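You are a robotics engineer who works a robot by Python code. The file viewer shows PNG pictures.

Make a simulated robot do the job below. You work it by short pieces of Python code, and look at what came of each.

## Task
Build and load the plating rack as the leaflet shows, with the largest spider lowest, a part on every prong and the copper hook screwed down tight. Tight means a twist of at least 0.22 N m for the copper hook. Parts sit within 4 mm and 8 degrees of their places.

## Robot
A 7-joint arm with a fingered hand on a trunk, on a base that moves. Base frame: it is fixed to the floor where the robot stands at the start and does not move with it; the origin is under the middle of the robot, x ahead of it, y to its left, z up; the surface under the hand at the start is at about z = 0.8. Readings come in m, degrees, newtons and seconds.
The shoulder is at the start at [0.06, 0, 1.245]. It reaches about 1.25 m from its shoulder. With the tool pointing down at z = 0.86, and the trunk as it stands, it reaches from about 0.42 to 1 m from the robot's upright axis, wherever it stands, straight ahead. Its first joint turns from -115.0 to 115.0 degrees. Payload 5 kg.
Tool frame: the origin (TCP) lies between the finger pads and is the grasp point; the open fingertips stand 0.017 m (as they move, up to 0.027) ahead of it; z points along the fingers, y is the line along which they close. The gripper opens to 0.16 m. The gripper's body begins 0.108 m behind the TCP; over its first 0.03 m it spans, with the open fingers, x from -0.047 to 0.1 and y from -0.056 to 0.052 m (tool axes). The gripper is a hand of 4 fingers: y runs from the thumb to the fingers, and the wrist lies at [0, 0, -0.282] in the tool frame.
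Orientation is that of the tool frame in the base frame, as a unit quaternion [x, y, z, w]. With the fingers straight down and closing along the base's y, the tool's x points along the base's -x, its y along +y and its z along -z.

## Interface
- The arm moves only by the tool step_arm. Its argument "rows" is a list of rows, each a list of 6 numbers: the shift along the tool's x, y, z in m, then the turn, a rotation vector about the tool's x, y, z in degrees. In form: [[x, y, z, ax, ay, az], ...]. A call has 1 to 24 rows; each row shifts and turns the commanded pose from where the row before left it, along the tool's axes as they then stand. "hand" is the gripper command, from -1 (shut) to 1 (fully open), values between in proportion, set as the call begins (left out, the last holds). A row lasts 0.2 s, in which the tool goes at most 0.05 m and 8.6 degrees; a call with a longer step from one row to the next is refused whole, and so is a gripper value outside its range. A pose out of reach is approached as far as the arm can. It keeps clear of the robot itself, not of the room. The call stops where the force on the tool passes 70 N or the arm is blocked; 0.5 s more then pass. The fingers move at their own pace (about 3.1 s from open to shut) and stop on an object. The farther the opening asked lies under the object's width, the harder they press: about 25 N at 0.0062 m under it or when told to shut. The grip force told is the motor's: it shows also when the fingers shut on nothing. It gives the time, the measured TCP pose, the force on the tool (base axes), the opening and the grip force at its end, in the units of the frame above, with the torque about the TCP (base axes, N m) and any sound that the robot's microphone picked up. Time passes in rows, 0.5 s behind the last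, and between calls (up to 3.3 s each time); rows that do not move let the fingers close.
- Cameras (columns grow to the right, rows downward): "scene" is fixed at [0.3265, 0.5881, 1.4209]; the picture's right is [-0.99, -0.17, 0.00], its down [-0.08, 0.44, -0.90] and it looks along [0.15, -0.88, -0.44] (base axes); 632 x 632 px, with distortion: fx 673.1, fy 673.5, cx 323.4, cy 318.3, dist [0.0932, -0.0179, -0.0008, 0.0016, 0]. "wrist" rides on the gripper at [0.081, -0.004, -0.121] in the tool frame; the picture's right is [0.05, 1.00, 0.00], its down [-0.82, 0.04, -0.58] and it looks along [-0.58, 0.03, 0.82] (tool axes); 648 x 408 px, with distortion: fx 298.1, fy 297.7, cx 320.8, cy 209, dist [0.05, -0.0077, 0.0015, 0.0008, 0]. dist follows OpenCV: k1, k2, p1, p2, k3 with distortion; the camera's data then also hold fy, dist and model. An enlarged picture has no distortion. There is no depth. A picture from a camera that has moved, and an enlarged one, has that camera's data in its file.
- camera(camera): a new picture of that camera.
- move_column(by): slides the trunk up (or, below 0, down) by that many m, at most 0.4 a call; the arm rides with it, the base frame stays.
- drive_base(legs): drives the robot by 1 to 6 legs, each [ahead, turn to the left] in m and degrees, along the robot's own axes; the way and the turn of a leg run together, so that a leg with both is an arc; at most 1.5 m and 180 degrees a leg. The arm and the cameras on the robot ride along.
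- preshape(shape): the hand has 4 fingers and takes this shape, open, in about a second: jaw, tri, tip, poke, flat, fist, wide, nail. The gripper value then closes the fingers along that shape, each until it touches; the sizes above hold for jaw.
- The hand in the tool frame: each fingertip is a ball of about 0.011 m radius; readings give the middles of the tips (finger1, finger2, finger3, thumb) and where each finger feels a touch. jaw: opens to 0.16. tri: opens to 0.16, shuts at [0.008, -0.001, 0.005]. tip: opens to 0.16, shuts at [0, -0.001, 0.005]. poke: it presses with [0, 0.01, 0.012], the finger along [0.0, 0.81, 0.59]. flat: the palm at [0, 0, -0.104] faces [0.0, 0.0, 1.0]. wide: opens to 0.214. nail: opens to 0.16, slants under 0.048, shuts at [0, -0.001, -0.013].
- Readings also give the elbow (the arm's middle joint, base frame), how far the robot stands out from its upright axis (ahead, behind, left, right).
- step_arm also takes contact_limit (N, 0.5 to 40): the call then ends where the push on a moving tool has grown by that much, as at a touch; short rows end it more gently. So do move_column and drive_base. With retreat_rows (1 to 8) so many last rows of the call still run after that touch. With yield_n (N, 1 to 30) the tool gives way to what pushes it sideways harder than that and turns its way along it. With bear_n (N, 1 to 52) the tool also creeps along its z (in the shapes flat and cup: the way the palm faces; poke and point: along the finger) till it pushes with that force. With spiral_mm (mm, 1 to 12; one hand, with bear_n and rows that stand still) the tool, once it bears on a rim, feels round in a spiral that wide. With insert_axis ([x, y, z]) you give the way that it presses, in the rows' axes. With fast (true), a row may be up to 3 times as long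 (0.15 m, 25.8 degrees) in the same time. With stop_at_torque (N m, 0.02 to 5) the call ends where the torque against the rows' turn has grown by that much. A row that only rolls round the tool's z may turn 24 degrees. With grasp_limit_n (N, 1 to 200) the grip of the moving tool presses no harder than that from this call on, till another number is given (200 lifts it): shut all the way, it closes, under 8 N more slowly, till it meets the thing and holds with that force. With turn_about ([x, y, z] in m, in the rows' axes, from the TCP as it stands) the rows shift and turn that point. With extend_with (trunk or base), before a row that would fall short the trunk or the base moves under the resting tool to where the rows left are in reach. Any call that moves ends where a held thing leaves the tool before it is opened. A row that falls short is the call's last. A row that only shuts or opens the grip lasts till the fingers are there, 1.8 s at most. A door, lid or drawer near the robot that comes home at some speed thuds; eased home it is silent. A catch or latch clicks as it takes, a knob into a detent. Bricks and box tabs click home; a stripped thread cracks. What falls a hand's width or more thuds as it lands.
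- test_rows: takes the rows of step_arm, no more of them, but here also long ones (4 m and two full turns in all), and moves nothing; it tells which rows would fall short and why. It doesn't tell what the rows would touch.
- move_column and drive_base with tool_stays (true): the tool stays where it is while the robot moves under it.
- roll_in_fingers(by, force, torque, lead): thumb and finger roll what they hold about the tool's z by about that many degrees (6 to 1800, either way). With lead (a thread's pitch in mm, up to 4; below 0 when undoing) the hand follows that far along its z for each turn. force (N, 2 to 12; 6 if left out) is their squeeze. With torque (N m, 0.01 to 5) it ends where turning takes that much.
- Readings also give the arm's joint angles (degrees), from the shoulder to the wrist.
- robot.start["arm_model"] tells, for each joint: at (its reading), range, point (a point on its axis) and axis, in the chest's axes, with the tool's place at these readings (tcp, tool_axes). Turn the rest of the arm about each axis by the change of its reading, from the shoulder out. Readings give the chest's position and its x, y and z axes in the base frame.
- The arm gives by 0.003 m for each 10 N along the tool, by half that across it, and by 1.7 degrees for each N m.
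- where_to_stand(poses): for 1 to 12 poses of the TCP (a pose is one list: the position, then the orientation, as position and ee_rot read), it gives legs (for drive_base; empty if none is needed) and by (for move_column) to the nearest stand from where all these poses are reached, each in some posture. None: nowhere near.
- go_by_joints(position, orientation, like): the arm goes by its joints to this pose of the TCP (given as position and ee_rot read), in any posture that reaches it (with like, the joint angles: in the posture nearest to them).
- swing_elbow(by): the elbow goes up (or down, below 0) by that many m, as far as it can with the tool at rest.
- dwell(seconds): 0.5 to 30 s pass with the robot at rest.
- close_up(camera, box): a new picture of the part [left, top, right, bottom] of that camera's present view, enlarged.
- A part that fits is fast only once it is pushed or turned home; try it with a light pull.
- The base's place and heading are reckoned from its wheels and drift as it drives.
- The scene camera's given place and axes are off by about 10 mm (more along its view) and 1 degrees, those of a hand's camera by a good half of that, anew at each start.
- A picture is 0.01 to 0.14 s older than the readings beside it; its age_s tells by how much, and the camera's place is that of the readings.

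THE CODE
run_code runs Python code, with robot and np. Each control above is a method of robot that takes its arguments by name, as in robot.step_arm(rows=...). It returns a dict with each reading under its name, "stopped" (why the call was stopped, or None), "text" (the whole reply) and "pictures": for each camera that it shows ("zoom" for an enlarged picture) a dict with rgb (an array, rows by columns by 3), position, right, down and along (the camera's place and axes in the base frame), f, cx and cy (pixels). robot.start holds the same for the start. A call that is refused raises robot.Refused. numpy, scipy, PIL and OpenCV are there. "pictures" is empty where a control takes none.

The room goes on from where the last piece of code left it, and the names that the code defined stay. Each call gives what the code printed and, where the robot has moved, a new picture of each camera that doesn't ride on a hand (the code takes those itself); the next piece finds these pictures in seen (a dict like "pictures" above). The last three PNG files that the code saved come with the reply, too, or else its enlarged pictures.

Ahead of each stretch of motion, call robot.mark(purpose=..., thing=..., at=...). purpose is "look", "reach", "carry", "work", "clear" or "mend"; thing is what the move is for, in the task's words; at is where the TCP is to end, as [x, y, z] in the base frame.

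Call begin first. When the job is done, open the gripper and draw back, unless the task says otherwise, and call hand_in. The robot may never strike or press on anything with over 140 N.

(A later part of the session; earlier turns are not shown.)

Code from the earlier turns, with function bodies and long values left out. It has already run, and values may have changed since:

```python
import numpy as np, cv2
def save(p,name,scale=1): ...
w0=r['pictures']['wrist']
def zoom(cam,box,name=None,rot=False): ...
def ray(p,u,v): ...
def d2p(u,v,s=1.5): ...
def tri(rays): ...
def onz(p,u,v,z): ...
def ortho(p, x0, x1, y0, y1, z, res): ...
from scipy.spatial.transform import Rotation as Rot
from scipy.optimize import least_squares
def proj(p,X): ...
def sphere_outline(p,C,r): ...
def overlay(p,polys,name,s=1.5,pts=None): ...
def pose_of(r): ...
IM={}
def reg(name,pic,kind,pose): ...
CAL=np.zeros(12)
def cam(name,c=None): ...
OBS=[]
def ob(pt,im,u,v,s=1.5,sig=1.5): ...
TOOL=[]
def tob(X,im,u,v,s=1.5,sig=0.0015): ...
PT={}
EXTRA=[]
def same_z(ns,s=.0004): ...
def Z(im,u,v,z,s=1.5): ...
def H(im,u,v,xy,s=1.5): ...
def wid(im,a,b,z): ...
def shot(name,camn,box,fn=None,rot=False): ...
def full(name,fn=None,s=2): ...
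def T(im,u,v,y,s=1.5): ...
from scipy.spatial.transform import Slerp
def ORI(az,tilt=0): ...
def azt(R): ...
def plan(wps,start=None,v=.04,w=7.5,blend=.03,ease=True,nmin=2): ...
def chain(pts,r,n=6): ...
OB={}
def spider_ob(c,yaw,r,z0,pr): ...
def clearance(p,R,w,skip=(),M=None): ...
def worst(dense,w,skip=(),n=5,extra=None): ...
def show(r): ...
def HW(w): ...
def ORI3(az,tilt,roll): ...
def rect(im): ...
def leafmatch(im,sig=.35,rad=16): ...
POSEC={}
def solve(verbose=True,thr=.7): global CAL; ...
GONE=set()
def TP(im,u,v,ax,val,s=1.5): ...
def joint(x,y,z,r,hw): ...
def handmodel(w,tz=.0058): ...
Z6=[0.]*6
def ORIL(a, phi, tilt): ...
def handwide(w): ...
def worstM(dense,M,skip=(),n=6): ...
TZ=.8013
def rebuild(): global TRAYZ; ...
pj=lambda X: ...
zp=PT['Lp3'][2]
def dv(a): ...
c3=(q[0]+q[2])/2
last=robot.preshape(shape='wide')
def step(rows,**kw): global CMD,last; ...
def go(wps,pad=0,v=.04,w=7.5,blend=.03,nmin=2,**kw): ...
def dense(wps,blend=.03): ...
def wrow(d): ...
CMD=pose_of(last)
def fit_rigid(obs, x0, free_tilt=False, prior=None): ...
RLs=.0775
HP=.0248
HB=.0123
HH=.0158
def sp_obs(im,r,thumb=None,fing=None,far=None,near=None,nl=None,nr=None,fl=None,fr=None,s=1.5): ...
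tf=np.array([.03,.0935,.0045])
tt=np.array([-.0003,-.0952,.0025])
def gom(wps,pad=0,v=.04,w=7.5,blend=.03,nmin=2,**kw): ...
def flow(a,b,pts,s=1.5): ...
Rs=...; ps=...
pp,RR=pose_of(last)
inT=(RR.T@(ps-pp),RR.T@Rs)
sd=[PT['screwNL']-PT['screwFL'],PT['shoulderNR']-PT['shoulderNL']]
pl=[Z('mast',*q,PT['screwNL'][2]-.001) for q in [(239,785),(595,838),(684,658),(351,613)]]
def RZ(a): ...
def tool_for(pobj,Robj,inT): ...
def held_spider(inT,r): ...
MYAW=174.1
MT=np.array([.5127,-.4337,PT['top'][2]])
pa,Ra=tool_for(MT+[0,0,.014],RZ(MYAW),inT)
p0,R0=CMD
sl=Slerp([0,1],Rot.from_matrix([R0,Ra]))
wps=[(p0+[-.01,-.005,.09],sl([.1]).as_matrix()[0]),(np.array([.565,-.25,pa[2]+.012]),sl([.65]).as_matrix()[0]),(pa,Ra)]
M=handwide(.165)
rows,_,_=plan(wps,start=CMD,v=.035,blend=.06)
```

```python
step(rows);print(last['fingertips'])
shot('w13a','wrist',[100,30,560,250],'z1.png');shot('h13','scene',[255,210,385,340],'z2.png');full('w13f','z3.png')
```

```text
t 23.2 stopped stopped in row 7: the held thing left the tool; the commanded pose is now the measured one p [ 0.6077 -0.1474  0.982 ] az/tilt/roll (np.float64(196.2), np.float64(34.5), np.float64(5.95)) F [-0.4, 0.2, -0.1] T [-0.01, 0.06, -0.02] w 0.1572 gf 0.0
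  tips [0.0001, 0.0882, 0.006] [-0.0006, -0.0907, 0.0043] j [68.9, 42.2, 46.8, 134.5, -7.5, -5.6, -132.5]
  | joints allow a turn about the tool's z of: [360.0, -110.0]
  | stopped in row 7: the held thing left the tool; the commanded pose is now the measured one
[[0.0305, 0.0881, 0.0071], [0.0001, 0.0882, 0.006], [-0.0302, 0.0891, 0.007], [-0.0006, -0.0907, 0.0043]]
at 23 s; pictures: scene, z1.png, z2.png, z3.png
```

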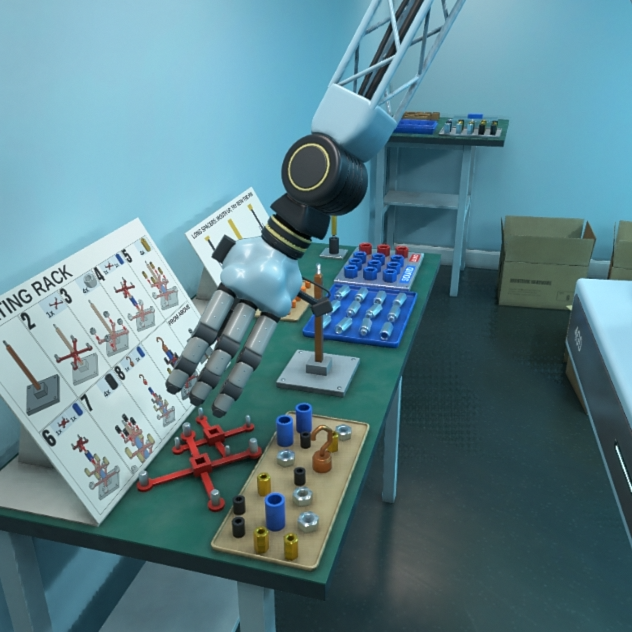

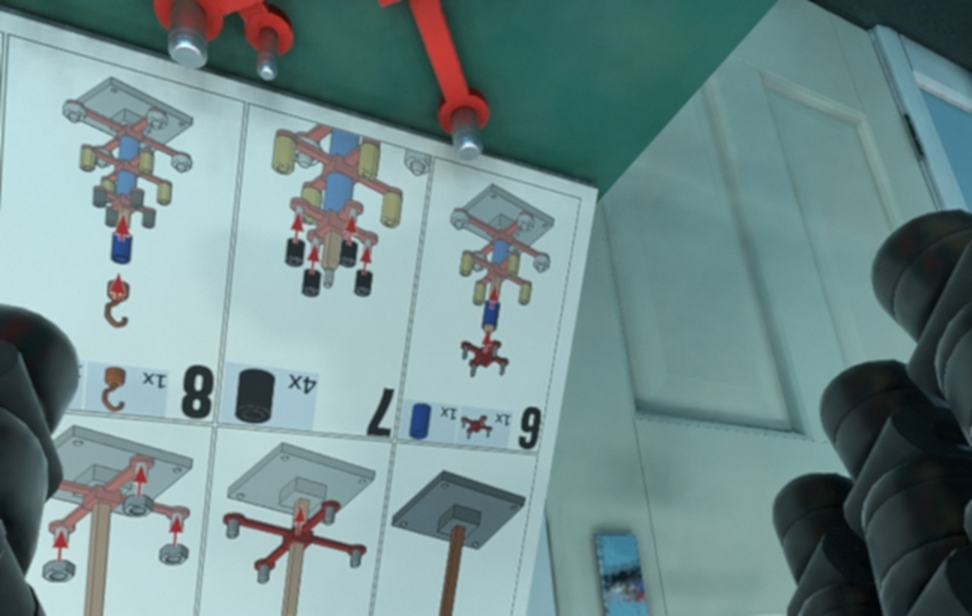

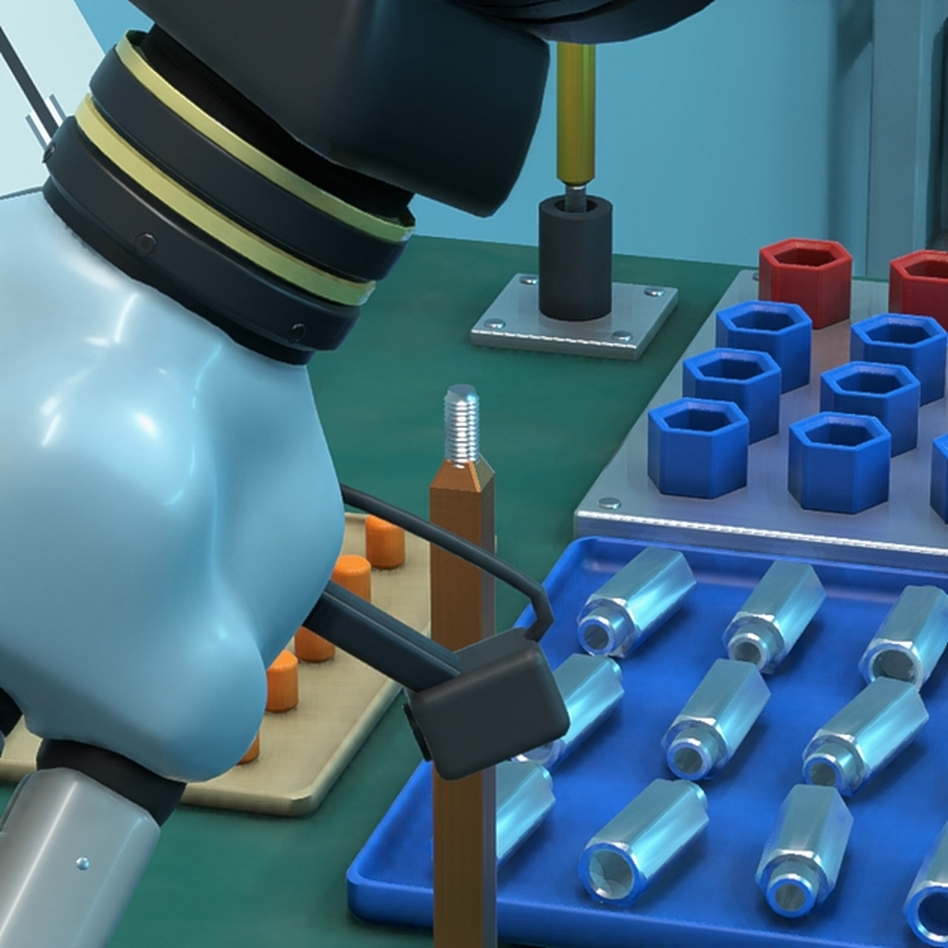

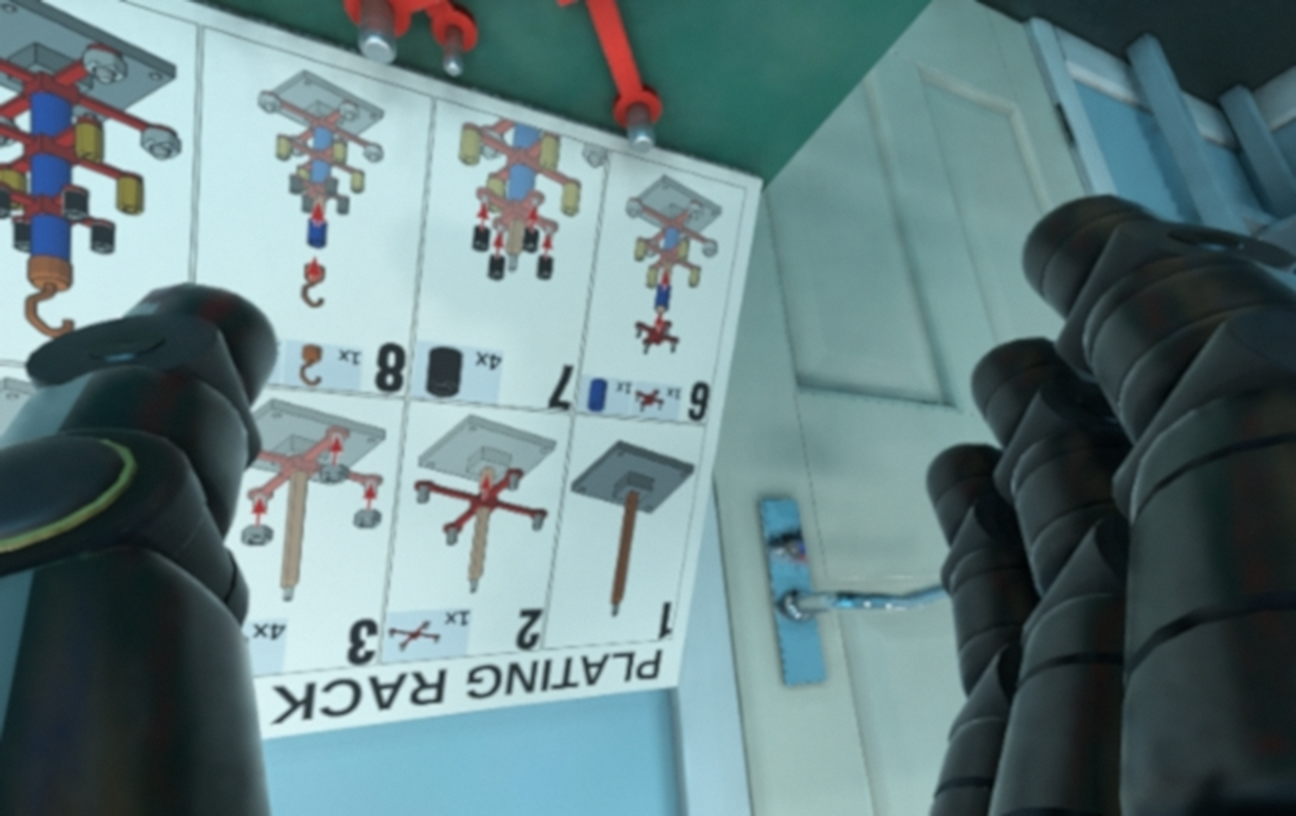

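```python
print(last['text'])
shot('h14','scene',[125,390,280,545],'z1.png');shot('h14b','scene',[205,395,380,570],'z2.png');shot('h14c','scene',[160,400,240,480],'z3.png')
```

```text
time: 23.2
position: [0.6077, -0.1474, 0.982]
ee_rot: [-0.119, 0.946, 0.091, 0.288]
contact_force: [-0.4, 0.2, -0.1]
wrist_torque: [-0.01, 0.06, -0.02]
grip_width: 0.1572
gripper_force: 0.0
shape: wide
fingertips: [[0.0305, 0.0881, 0.0071], [0.0001, 0.0882, 0.006], [-0.0302, 0.0891, 0.007], [-0.0006, -0.0907, 0.0043]]
joint angles: [68.9, 42.2, 46.8, 134.5, -7.5, -5.6, -132.5]
elbow: [0.2166, -0.3221, 1.593]
joints allow a turn about the tool's z of: [360.0, -110.0]
trunk travel left (down, up): [-0.601, 0.389]
robot x, y, heading: [0.0035, 0.002, -0.1]
stands out: [0.653, 0.31, 0.35, 0.413]
chest position: [0.0022, -0.0001, 1.2452]
chest axes: [[1.0, 0.0, -0.0011], [0.0, 1.0, -0.0001], [0.0011, 0.0001, 1.0]]
stopped in row 7: the held thing left the tool; the commanded pose is now the measured one
at 23 s; pictures: z1.png, z2.png, z3.png
```

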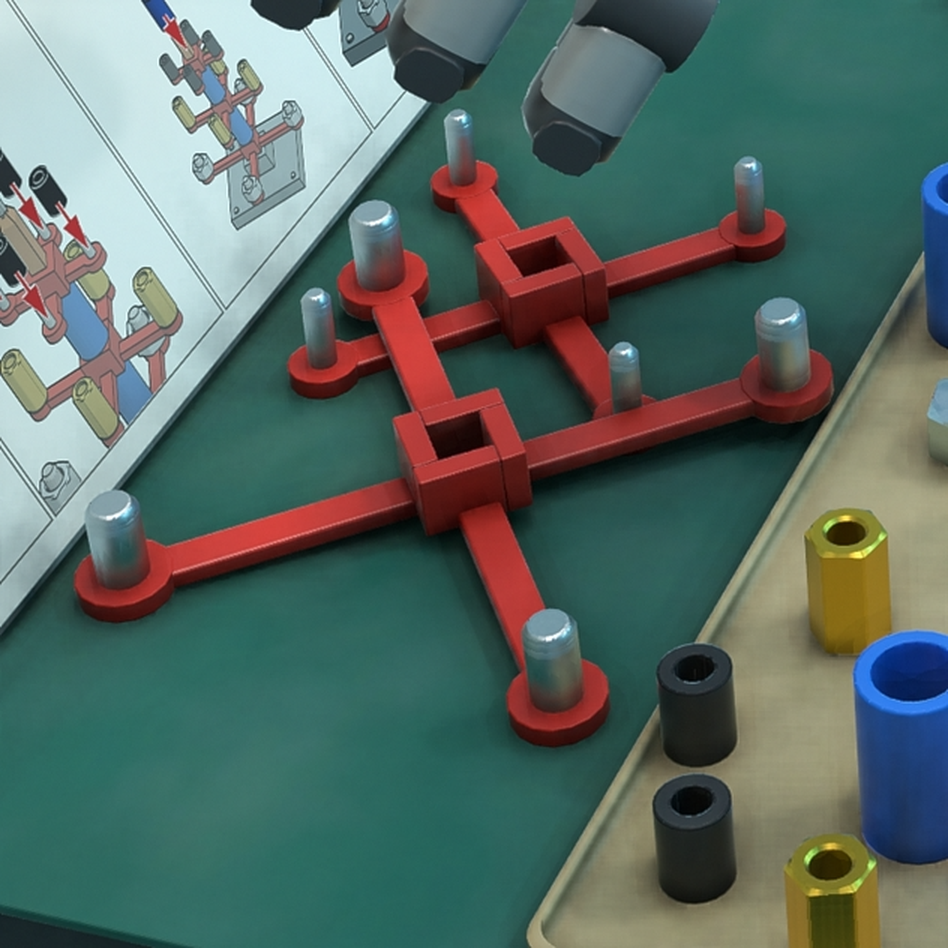

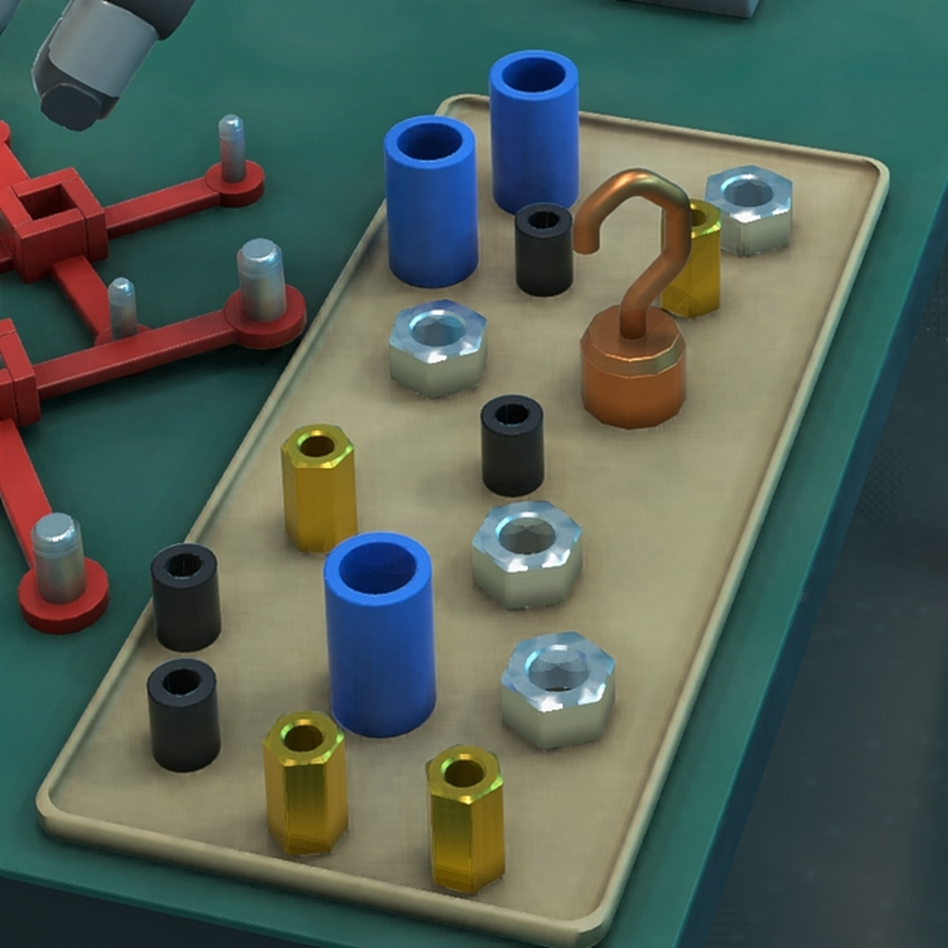

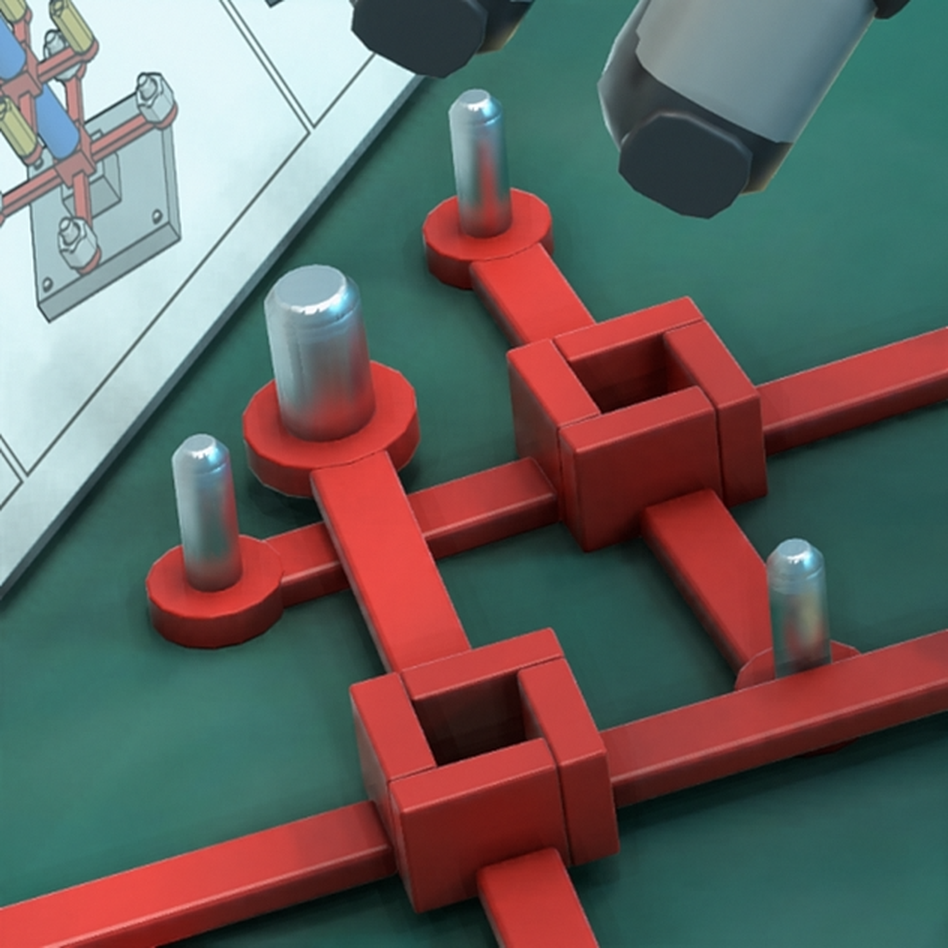

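```python
o=[('h14',[0,RLs,HP],373,211),('h14',[RLs,0,HP],781,310),('h14',[0,-RLs,HP],549,622),('h14',[-RLs,0,HP],113,502),
('h14c',[0,RLs,HP],311,285),('h14c',[-HB,HB,HH],350,685),('h14c',[HB,HB,HH],552,627),('h14c',[HB,-HB,HH],608,758),('h14c',[-HB,-HB,HH],402,818),
('h14',[0,-RLs,.004],558,694),('h14',[-RLs,0,.004],123,573),('h14',[RLs,0,.004],787,376),('h14c',[0,RLs,.004],331,411),
('w13a',[0,RLs,HP],188,55),('w13a',[-RLs,0,HP],470,152)]
def low(x):
    R=(Rot.from_rotvec(np.radians([x[4],x[5],0]))*Rot.from_euler('z',x[3],degrees=True)).as_matrix()
    return [((x[:3]+R@[0,-RLs-.008,0])[2]-TZ)/.0007]
x,(ps,Rs)=fit_rigid(o,[.62,-.14,.803,217],True,low)
PR={k:ps+Rs@[*v,0] for k,v in{'p1':(0,RLs),'p2':(RLs,0),'p3':(0,-RLs),'p4':(-RLs,0)}.items()};print(PR)
print('mid',[Z('h14',*u,zp) for u in[(457,116),(748,163),(623,349),(315,295)]],[PT['Mp%d'%i] for i in(1,2,3,4)])
def spider_ob3(p,R,r,pr):
    o=[(p[0],p[1],.0123,.8,p[2]+.016)]
    for k in range(4):
        d=R@dv(90*k);c=p+r*d
        o+=[(c[0],c[1],pr,.8,c[2]+.0248),(c[0],c[1],pr+.005,.8,c[2]+.004)]
        for t in np.arange(.016,r,.008): c=p+t*d;o.append((c[0],c[1],.0045,.8,c[2]+.004))
    return o
OB['L']=spider_ob3(ps,Rs,RLs,.006)
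_hw=handwide
def handwide(w):
    M=_hw(w);t=M['th'][0];M['th']=np.vstack([M['th']]+[[[sx*.007,t[1]-.0105,t[2]+.008,.001]] for sx in(-1,1)]);return M
def grasp_wide(k,tilt,h=.0165):
    # k: model direction (deg) of the finger side
    Rl=ORIL(tf-tt,k,tilt);R=Rs@Rl;return ps+Rs@[0,0,h]-R@((tf+tt)/2+[0,.001,0]),R
for k in(270,180,90,0):
    g,R=grasp_wide(k,35);print(k,azt(R),worstM(([g+[0,0,d] for d in(0,.01,.02,.04)],[R]*4),handwide(.171),n=8))
```

```text
fit [ 0.6283 -0.1477  0.805 ] yaw,tx,ty [213.84  -3.27   0.05] sd [0.18 0.37 0.31] [0.1  0.14 0.18] rms 1.56
{'p1': array([ 0.6715, -0.212 ,  0.8087]), 'p2': array([ 0.564 , -0.1908,  0.8075]), 'p3': array([ 0.5852, -0.0835,  0.8014]), 'p4': array([ 0.6927, -0.1046,  0.8025])}
mid [array([ 0.6693, -0.2629,  0.8262]), array([ 0.5908, -0.255 ,  0.8262]), array([ 0.5986, -0.177 ,  0.8262]), array([ 0.677 , -0.1849,  0.8262])] [array([ 0.6695, -0.2634,  0.8253]), array([ 0.5908, -0.2555,  0.8252]), array([ 0.5989, -0.1771,  0.8253]), array([ 0.6771, -0.1854,  0.8251])]
270 (np.float64(206.57), np.float64(33.04), np.float64(2.8)) [('th-L', -1.1), ('f1-blk3', -0.4), ('f1-L', 1.6), ('f1-rim', 3.1), ('f1-table', 5.9), ('th-leaf', 7.6), ('th-table', 12.4), ('f2-L', 12.9)]
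180 (np.float64(116.94), np.float64(37.39), np.float64(4.19)) [('f3-leaf', -5.1), ('f2-leaf', -4.0), ('f1-leaf', -2.9), ('th-L', -0.1), ('f1-L', 1.9), ('th-rim', 4.5), ('th-blue2', 6.3), ('f1-table', 7.3)]
90 (np.float64(26.88), np.float64(35.65), np.float64(8.6)) [('cam-leaf', -10.4), ('f1-L', -0.0), ('th-rim', 0.3), ('th-L', 1.5), ('th-table', 2.9), ('th-blk3', 4.6), ('f2-L', 11.4), ('f1-leaf', 11.7)]
0 (np.float64(-63.64), np.float64(31.39), np.float64(7.21)) [('th-leaf', -7.7), ('f1-L', -0.4), ('th-L', 0.4), ('th-table', 4.5), ('f1-rim', 7.2), ('f1-blue2', 11.6), ('f2-L', 12.5), ('f1-table', 13.7)]
at 23 s; pictures: none, as the robot has not moved
```

```python
x,(ps,Rs)=fit_rigid(o[:-2],[.62,-.14,.803,217],True,low)
OB['L']=spider_ob3(ps,Rs,RLs,.006)
g,R=grasp_wide(270,34,.0175);print(g,azt(R),worstM(([g+[0,0,d] for d in(0,.01,.02,.04)],[R]*4),handwide(.171),n=8))
robot.mark(purpose='mend',thing='largest spider',at=[float(v) for v in g])
wps=[(g+[0,0,.06],R),(g+[0,0,.03],R)];print(worstM(dense(wps),handwide(.171)))
go(wps,v=.03,hand=.171/.107-1)
shot('w15a','wrist',[110,10,560,200],'z1.png');shot('h15','scene',[125,390,280,545],'z2.png')
```

```text
fit [ 0.6282 -0.1477  0.805 ] yaw,tx,ty [213.82  -3.29   0.19] sd [0.32 0.73 0.59] [0.1  0.15 0.18] rms 1.19
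[ 0.6382 -0.1425  0.8333] (np.float64(206.44), np.float64(31.92), np.float64(2.72)) [('th-L', -1.0), ('f1-blk3', 1.0), ('f1-L', 1.6), ('f1-rim', 4.0), ('f1-table', 7.0), ('th-leaf', 8.1), ('th-table', 13.3), ('f2-L', 13.7)]
[('th-L', 15.5), ('f1-L', 16.2), ('f1-blk3', 18.6), ('th-leaf', 23.0), ('f1-rim', 31.6), ('th-M', 31.7)]
t 24.8 stopped None p [ 0.6339 -0.1425  0.8637] az/tilt/roll (np.float64(206.84), np.float64(32.08), np.float64(2.55)) F [-0.5, 0.2, -0.1] T [0.03, 0.0, -0.02] w 0.1677 gf 0.1
  tips [0.0006, 0.0959, 0.0024] [-0.0003, -0.098, 0.0011] j [56.8, 54.6, 34.7, 125.6, -16.1, -7.7, -137.9]
  | joints allow a turn about the tool's z of: [360.0, -110.0]
  meas-cmd mm [-4.3  0.   0.4] deg [-0.08 -0.21  0.39]
at 25 s; pictures: scene, z1.png, z2.png
```

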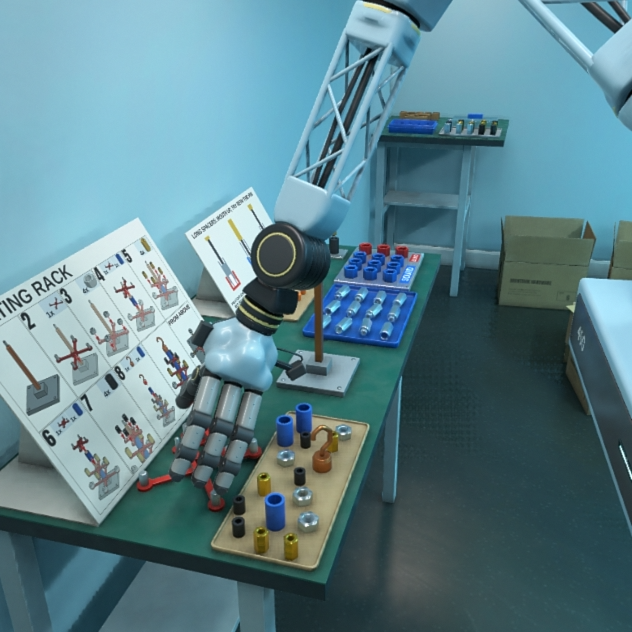

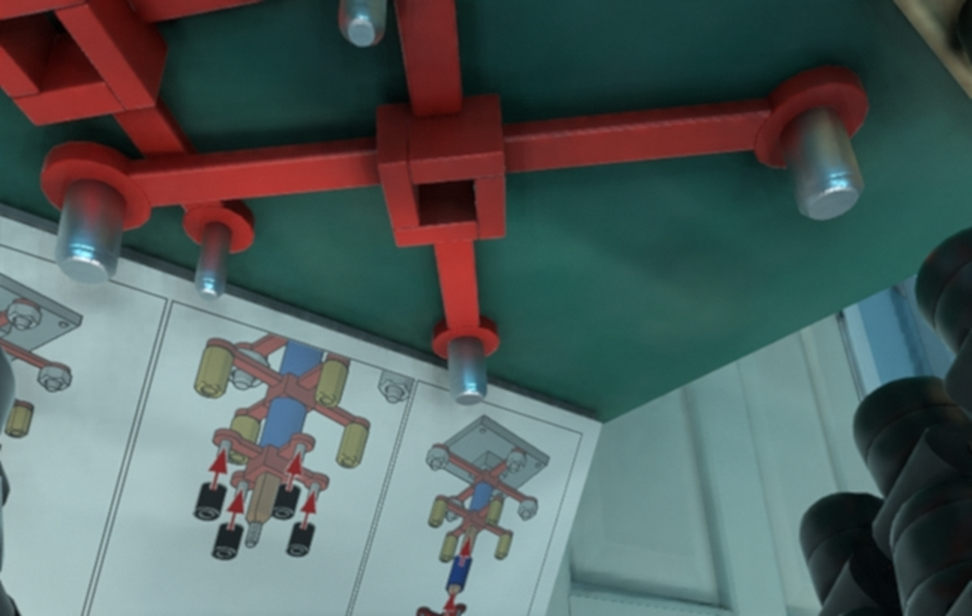

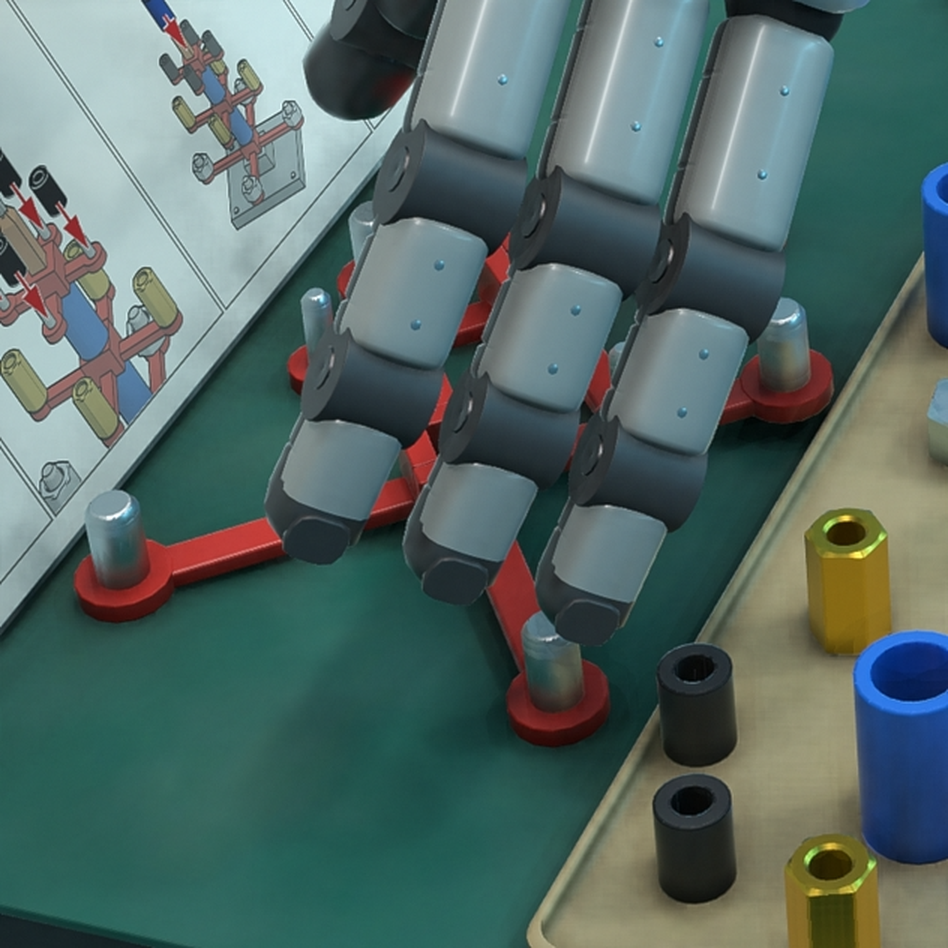

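```python
def cammat(p):
    A=np.stack([p['right'],p['down'],p['along']],1);U,_,Vt=np.linalg.svd(A);return np.array(p['position']),U@Vt
_p0,_R0=pose_of(robot.start);_c,_A=cammat(w0);HE=(_R0.T@(_c-_p0),_R0.T@_A);print(HE[0])
def tool_from(p):
    c,A=cammat(p);R=A@HE[1].T;return c-R@HE[0],R
def shot(name,camn,box,fn=None,rot=False):
    z=zoom(camn,box,fn,rot);reg(name,z,'w' if camn=='wrist' else 's',tool_from(z) if camn=='wrist' else pose_of(last));return z
def now(): return tool_from(robot.camera(camera='wrist')['pictures']['wrist'])
print(IM['w15a']['pose'][0],tool_from(IM['w15a']['pic'])[0])
shot('w15b','wrist',[110,10,560,200],'z1.png');print(IM['w15b']['pose'][0],azt(IM['w15b']['pose'][1]))
pts=[(84,271),(831,205),(470,398),(378,165),(505,149),(397,248),(507,238)]
fl=flow('w15a','w15b',pts);print(fl.round(1))
pts=[tuple(np.array(a)+b) for a,b in zip(pts,fl)]
x,(ps2,Rs2)=fit_rigid(sp_obs('w15b',RLs,*pts[:3],None,*pts[3:]),[*ps,214],True,lambda x:(x[4:]-[-3.29,.19])/.3)
print(cam('w15b')['position'],Z('w15b',210,293,zp),PT['Mp4'])
```

```text
[ 0.0818 -0.0039 -0.1218]
[ 0.6339 -0.1425  0.8637] [ 0.6345 -0.1442  0.8632]
[ 0.6345 -0.1442  0.8632] (np.float64(206.73), np.float64(31.88), np.float64(2.57))
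[[ 0.1  0. ]
 [-0.3  0.3]
 [-0.  -0.1]
 [ 0.1 -0.5]
 [ 0.1 -0.2]
 [-0.4  0.4]
 [-0.4 -0.2]]
fit [ 0.627  -0.1479  0.803 ] yaw,tx,ty [213.3   -3.24   0.26] sd [0.33 0.23 0.35] [0.26 0.23 0.24] rms 0.78
[ 0.5321 -0.1989  0.9218] [ 0.6723 -0.1858  0.8262] [ 0.6771 -0.1854  0.8251]
at 25 s; pictures: z1.png
```

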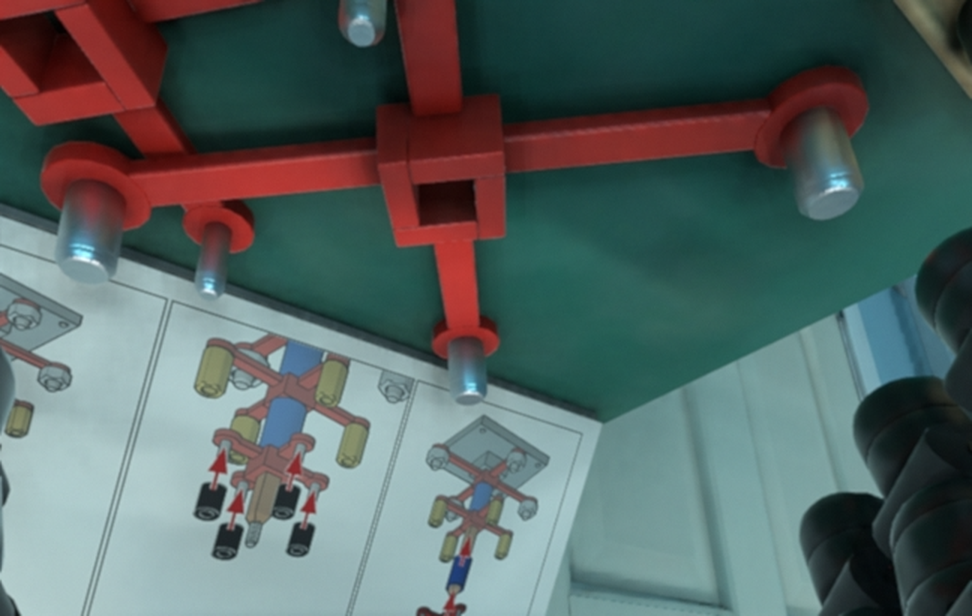

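```python
# nominal hand-eye as the mean over all stops
seenk={};
for n,I in IM.items():
    if I['kind']=='w' and n!='w15b':
        pp,RR=I['pose'];c,A=cammat(I['pic']);seenk[tuple(np.round(pp,4))]=(RR.T@(c-pp),RR.T@A)
hp=np.array([v[0] for v in seenk.values()]);hr=Rot.from_matrix([v[1] for v in seenk.values()])
print(len(hp),hp.mean(0),hp.std(0)*1000,np.degrees((hr.mean().inv()*hr).as_rotvec().std(0)))
HE=(np.array([.081,-.004,-.121]),hr.mean().as_matrix())
def avgpose(ps): return np.mean([p[0] for p in ps],0),Rot.from_matrix([p[1] for p in ps]).mean().as_matrix()
IM['w15b']['pose']=IM['w15a']['pose']
grp={}
for n,I in IM.items(): grp.setdefault(tuple(np.round(I['pose'][0],4)),[]).append(n)
for k,ns in grp.items():
    ws=[n for n in ns if IM[n]['kind']=='w']
    if ws:
        P_=avgpose([IM[ws[0]]['pose'],tool_from(IM[ws[0]]['pic'])])
        for n in ns: IM[n]['pose']=P_
for n in IM:
    if np.linalg.norm(IM[n]['pose'][0]-IM['w0']['pose'][0])<.002: IM[n]['pose']=IM['w0']['pose']
def cam(name,c=None):
    c=CAL if c is None else c
    I=IM[name];p=dict(I['pic'])
    if I['kind']=='s': pos,A=cammat(p);d=c[:6]
    else: pp,RR=I['pose'];pos=pp+RR@HE[0];A=RR@HE[1];d=c[6:12]
    p['position']=pos+A@d[3:];p['right'],p['down'],p['along']=(A@Rot.from_rotvec(d[:3]).as_matrix()).T
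    return p
import inspect
```

```text
15 [ 0.081  -0.0047 -0.1221] [0.8309 0.9851 0.8557] [0.0681 0.0778 0.0524]
at 25 s; pictures: none, as the robot has not moved
```

```python
def solve(verbose=True,thr=.7):
    global CAL
    key=lambda im:tuple(np.round(IM[im]['pose'][0],4))
    names=sorted({o[0] for o in OBS})
    names=[n for n in names if len({(IM[o[1]]['kind'],key(o[1]) if (IM[o[1]]['kind']=='w')!=(n[0]=='@') else 0) for o in OBS if o[0]==n})>=2]
    obs=[o for o in OBS if o[0] in names]
    def init(n):
        rs=[]
        for o in obs:
            if o[0]==n:
                a,d=ray(cam(o[1]),o[2],o[3])
                if n[0]=='@': pp,RR=IM[o[1]]['pose'];a=RR.T@(a-pp);d=RR.T@d
                rs.append((a,d))
        return tri(rs)[0]
    X0=[PT[n] if n in PT else init(n) for n in names]
    ims=sorted({o[1] for o in obs})
    keys=sorted({key(i) for i in ims if IM[i]['kind']=='w'}|{key(o[1]) for o in obs if o[0][0]=='@'});nk=len(keys)
    idx={n:i for i,n in enumerate(names)}
    G={i:[o for o in obs if o[1]==i] for i in ims}
    G={i:(np.array([idx[o[0]] for o in g],int),np.array([o[0][0]=='@' for o in g],bool),np.array([o[2:4] for o in g]),np.array([o[4] for o in g])) for i,g in G.items() if g}
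    def res(x,det=False):
        c=x[:12];pc=x[12:12+6*nk].reshape(-1,6);XA=x[12+6*nk:].reshape(-1,3);r=[];D=[]
        for i,(ii,at,uv,s) in G.items():
            p=cam(i,c);W=XA[ii].copy();pp,RR=IM[i]['pose']
            if key(i) in keys:
                d=pc[keys.index(key(i))];dR=Rot.from_rotvec(d[:3]).as_matrix()
                if IM[i]['kind']=='w': W=(W-pp-d[3:])@dR+pp
                else: W[at]=W[at]@(dR@RR).T+pp+d[3:]
            e=proj(p,W)-uv;r.append((e/s[:,None]).ravel())
            if det:
                dep=(W-p['position'])@p['along']
                D+=[(names[a],i,np.round(b*dd/p['f']*1000,2)) for a,b,dd in zip(ii,e,dep)]
        for T_,i,u,v,s in TOOL:
            p=cam(i,c);pp,RR=IM[i]['pose'];W=pp+RR@T_;dep=(W-p['position'])@p['along']
            e=(proj(p,W)[0]-[u,v])*dep/p['f'];r.append(e/s)
            if det: D.append(('tool',i,np.round(e*1000,2)))
        r.append(c/np.array([.015,.015,.015,.008,.008,.02,.009,.009,.009,.005,.005,.012]))
        r.append((pc/np.array([.0014]*3+[.0005]*3)).ravel())
        X=dict(zip(names,XA))
        for f in EXTRA: r.append(np.atleast_1d(f(X)))
        return D if det else np.concatenate(r)
    s=least_squares(res,np.r_[CAL,np.ravel([POSEC.get(k,np.zeros(6)) for k in keys]),np.ravel(X0)],x_scale=0.001,loss='soft_l1',f_scale=2,max_nfev=25)
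    CAL=s.x[:12];PT.update(dict(zip(names,s.x[12+6*nk:].reshape(-1,3))));POSEC.update(dict(zip(keys,s.x[12:12+6*nk].reshape(-1,6))))
    sd=np.sqrt(np.diag(np.linalg.inv(s.jac.T@s.jac)))
    print('cost',round(s.cost,1),len(s.fun),'scene rot',np.degrees(CAL[:3]),'t',CAL[3:6]*1000,'wrist rot',np.degrees(CAL[6:9]),'t',CAL[9:]*1000)
    print('sd',np.degrees(sd[:3]),sd[3:6]*1000,np.degrees(sd[6:9]),sd[9:12]*1000)
    for k in keys: print(' pose',np.array(k),np.round(np.degrees(POSEC[k][:3]),3),np.round(POSEC[k][3:]*1000,2))
    if verbose:
        for n,q in zip(names,sd[12+6*nk:].reshape(-1,3)):
            if n[0]!='F' and (verbose is True or n in verbose): print(n,PT[n],np.round(q*1000,1))
    for d in res(s.x,True):
        if np.abs(d[2]).max()>thr: print(' res',d)
TOOL[:]=[t for t in TOOL if t[1]!='w0']
tob([.03,.0968,.0028],'w9f',1160,265,2,.0008);tob([0,.0968,.0028],'w9f',1078,397,2,.0008);tob([-.03,.0968,.0028],'w9f',1016,497,2,.0008);tob([0,-.0985,.001],'w9f',158,352,2,.001)
OBS[:]=[o for o in OBS if not(o[0][0]=='@' and o[1] in('h2','h3') and o[0][1]=='1')]
EXTRA[8]=lambda X:(np.mean([X['@3'+c][0] for c in 'abcd'])+.03)/.0003
for im,sg in(('w7f',.4),('w8f',.4),('w9f',.4),('w13f',.4),('w15b',.6)): leafmatch(im,sg)
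ob('Mp4','w15b',210,293);ob('Mp3','w15b',363,35);ob('Mp4','w13a',268,74)
solve(['Mhub','top','Mp3','Mp4','Lp3','blk3'],thr=.9)
```

```text
w7f 5 of 56
w8f 7 of 56
w9f 5 of 56
w13f 32 of 56
w15b 0 of 56
cost 49.7 661 scene rot [ 0.0759 -0.3468  0.1335] t [ 5.3672 -2.8525 15.6492] wrist rot [ 0.0385 -0.0152 -0.4398] t [ 1.175   4.9999 16.7052]
sd [0.0866 0.1568 0.0787] [2.2834 1.4558 1.303 ] [0.1013 0.1134 0.1239] [0.4478 0.3995 0.4727]
 pose [ 0.5593 -0.3089  1.219 ] [-0.024 -0.023 -0.031] [ 0.3  -0.16  0.2 ]
 pose [ 0.5968 -0.1984  1.0574] [ 0.025 -0.036 -0.   ] [0.57 0.11 0.15]
 pose [ 0.6077 -0.1475  0.9835] [ 0.128  0.036 -0.028] [-2.11  0.62 -0.65]
 pose [ 0.6337 -0.1436  0.8637] [-0.01  -0.014 -0.006] [0.36 0.03 0.66]
 pose [ 0.634  -0.0894  0.8236] [-0.001  0.007 -0.007] [-0.04 -0.16  0.03]
 pose [ 0.6355 -0.0922  0.8742] [0.004 0.017 0.04 ] [-0.18  0.41 -0.18]
 pose [ 0.6388 -0.0742  0.8811] [-0.012  0.011 -0.036] [ 0.12 -0.86 -0.04]
 pose [ 0.639  -0.0741  0.8808] [-0.131  0.039  0.069] [ 0.17  0.11 -0.39]
 pose [ 0.644  -0.0773  0.858 ] [ 0.007 -0.028 -0.01 ] [-0.04 -0.18  0.45]
Lp3 [ 0.5887 -0.0263  0.8251] [0.5 0.6 0.6]
Mhub [ 0.634  -0.2206  0.8161] [0.7 0.6 0.7]
Mp3 [ 0.5989 -0.1778  0.824 ] [0.6 0.5 0.7]
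Mp4 [ 0.6774 -0.1861  0.8238] [0.7 0.5 0.7]
blk3 [ 0.5516 -0.0761  0.824 ] [0.5 0.6 0.6]
top [ 0.5119 -0.4346  1.0102] [0.9 0.7 0.9]
 res ('@3b', 'h2', array([ 0.46, -1.3 ]))
 res ('tool', 'hand2', array([-1.73, -3.01]))
 res ('tool', 'w3b', array([0.35, 1.35]))
 res ('tool', 'w9f', array([-1.05, -0.69]))
at 25 s; pictures: none, as the robot has not moved
```

```python
TZ=.8003;rebuild()
def setpose():
    global NOW
    p=robot.camera(camera='wrist')['pictures']['wrist'];NOW=avgpose([pose_of(last),tool_from(p)]);return NOW
def shot(name,camn,box,fn=None,rot=False):
    z=zoom(camn,box,fn,rot);reg(name,z,'w' if camn=='wrist' else 's',NOW);return z
def full(name,fn=None,s=2):
    p=robot.camera(camera='wrist')['pictures']['wrist'];reg(name,p,'w',NOW)
    if fn: save(p,fn,s)
    return p
_step=step
def step(rows,**kw):
    global CMD
    r=_step(rows,**kw);setpose()
    if r['stopped'] or kw.get('bear_n') or kw.get('yield_n'): CMD=NOW
    return r
def gom(wps,pad=0,v=.04,w=7.5,blend=.03,nmin=2,**kw):
    rows,_,_=plan(wps,start=NOW,v=v,w=w,blend=blend,nmin=nmin);return step(rows+[Z6]*pad,**kw)
NOW=IM['w15b']['pose'];CMD=NOW
x,(ps,Rs)=fit_rigid(sp_obs('w15b',RLs,*pts[:3],None,*pts[3:]),[*ps,214],True,lambda x:(x[4:]-[-3.29,.19])/.3)
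xs,_=fit_rigid(o[:-2],[.62,-.14,.803,217],True,low)
OB['L']=spider_ob3(ps,Rs,RLs,.006)
g,R=grasp_wide(270,34,.0172);print(g,azt(R),worstM(([g+[0,0,d] for d in(0,.01,.02,.04)],[R]*4),handwide(.172),n=8))
gom([(g,R)],v=.008,hand=.172/.107-1);print(last['fingertips'])
shot('w16a','wrist',[80,50,590,260],'z1.png');shot('h16','scene',[125,390,280,545],'z2.png')
```

```text
fit [ 0.6275 -0.1484  0.8026] yaw,tx,ty [213.32  -3.18   0.28] sd [0.33 0.23 0.35] [0.26 0.23 0.24] rms 0.79
fit [ 0.6281 -0.1476  0.8044] yaw,tx,ty [213.72  -3.35   0.21] sd [0.32 0.73 0.59] [0.1  0.15 0.18] rms 1.18
[ 0.6375 -0.1434  0.8305] (np.float64(205.94), np.float64(31.9), np.float64(2.84)) [('th-L', -0.6), ('f1-blk3', -0.3), ('f1-L', 1.9), ('f1-rim', 2.0), ('f1-table', 4.7), ('th-leaf', 7.7), ('th-table', 10.6), ('f2-L', 13.8)]
t 26.5 stopped None p [ 0.6372 -0.141   0.8306] az/tilt/roll (np.float64(205.75), np.float64(32.07), np.float64(2.98)) F [-0.7, -0.5, 0.0] T [0.01, 0.02, 0.02] w 0.1692 gf 0.1
  tips [0.0003, 0.0978, 0.0029] [-0.0003, -0.098, 0.0011] j [55.7, 58.6, 33.4, 123.8, -13.0, -9.8, -141.5]
  | joints allow a turn about the tool's z of: [320.0, -150.0]
  meas-cmd mm [-0.3  2.4  0.1] deg [ 0.2  -0.09 -0.2 ]
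[[0.0294, 0.0974, 0.0028], [0.0003, 0.0978, 0.0029], [-0.0299, 0.0967, 0.0031], [-0.0003, -0.098, 0.0011]]
at 26 s; pictures: scene, z1.png, z2.png
```

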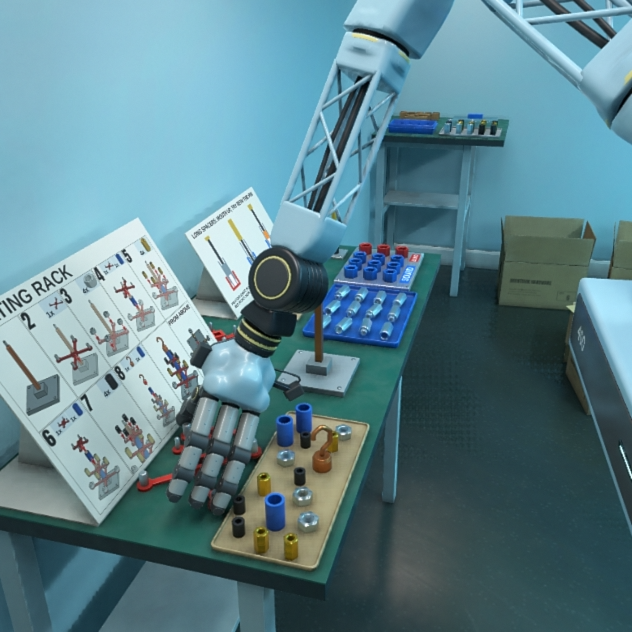

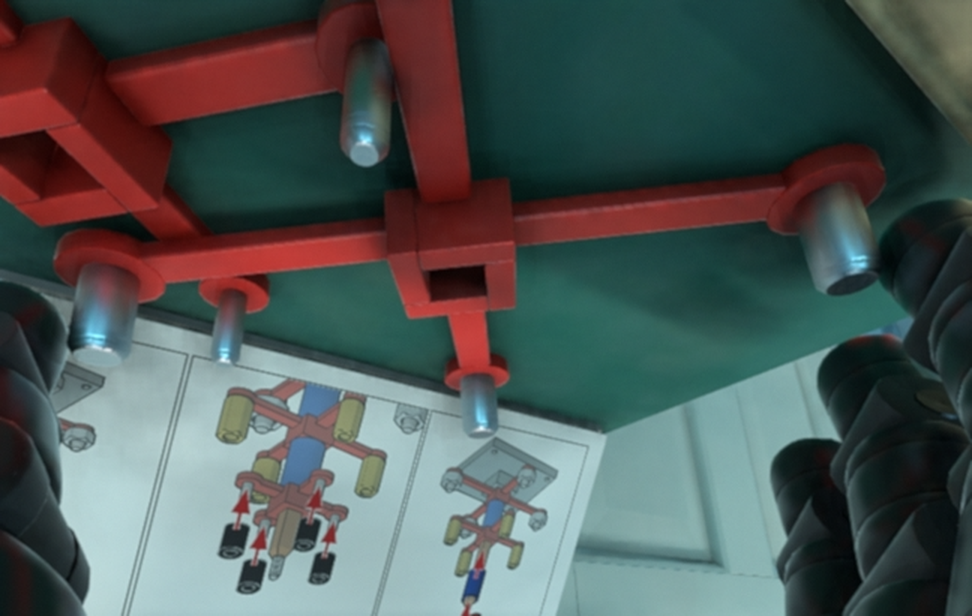

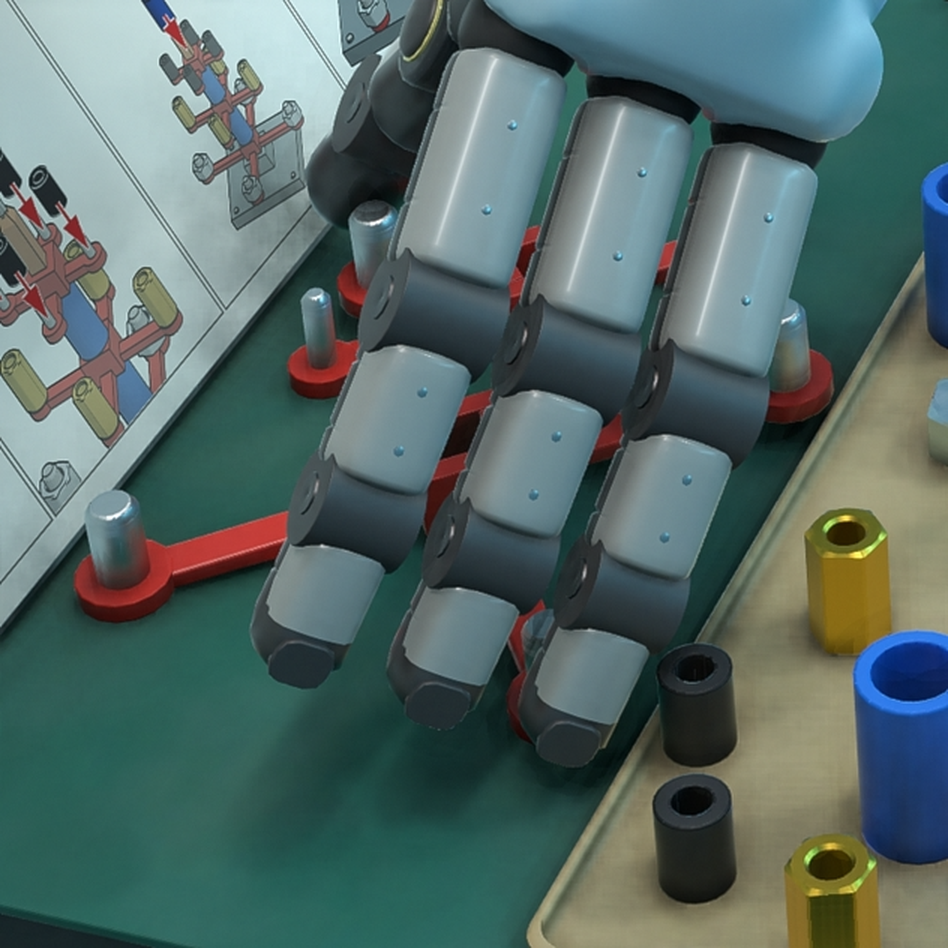

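```python
def pinch_check(im,fit,a,b,r):
    ps,Rs=fit;pp,RR=IM[im]['pose']
    for n,t in(('finger',a),('thumb',b)): print(n,'in spider frame (x lateral, y, z) mm',np.round(Rs.T@(pp+RR@np.array(t)-ps)*1000,1))
x,f=fit_rigid(sp_obs('w16a',RLs,(99,359),(853,285),(482,434),None,(387,256),(517,242),(408,319),(517,308)),[*ps,214],True,lambda x:(x[4:]-[-3.29,.19])/.3)
pinch_check('w16a',f,[.03,.0928,.005],[-.0003,-.0935,.004],RLs)
x12,f12=fit_rigid(sp_obs('w12a',RLs,(88,394),(897,314),(497,462),None,(398,285),(534,270),(419,349),(536,336)),[.63,-.08,.81,217],True)
pinch_check('w12a',f12,[.03,.0928,.005],[-.0009,-.0922,.0048],RLs)
# scene check: tips against prongs
pp,RR=NOW;tp=np.array(last['fingertips'])@RR.T+pp
overlay(cam('h16'),[sphere_outline(cam('h16'),t,r) for t,r in zip(tp,(.011,.011,.011,.013))]+[proj(cam('h16'),[f[0]+f[1]@[*q,0],f[0]+f[1]@[*q,HP]]) for q in((0,RLs),(0,-RLs),(RLs,0),(-RLs,0))],'z1.png')
```

```text
fit [ 0.6271 -0.148   0.8032] yaw,tx,ty [213.61  -3.15   0.4 ] sd [0.32 0.23 0.25] [0.27 0.21 0.23] rms 0.49
finger in spider frame (x lateral, y, z) mm [ -1.9 -94.1  17.6]
thumb in spider frame (x lateral, y, z) mm [-1.2 94.7 16.7]
fit [ 0.6345 -0.0769  0.8112] yaw,tx,ty [218.39  -0.29   1.52] sd [0.33 0.27 0.23] [0.27 0.31 0.35] rms 0.6
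finger in spider frame (x lateral, y, z) mm [  1.  -93.   16.8]
thumb in spider frame (x lateral, y, z) mm [ 2.2 94.6 16.5]
at 26 s; pictures: z1.png
```

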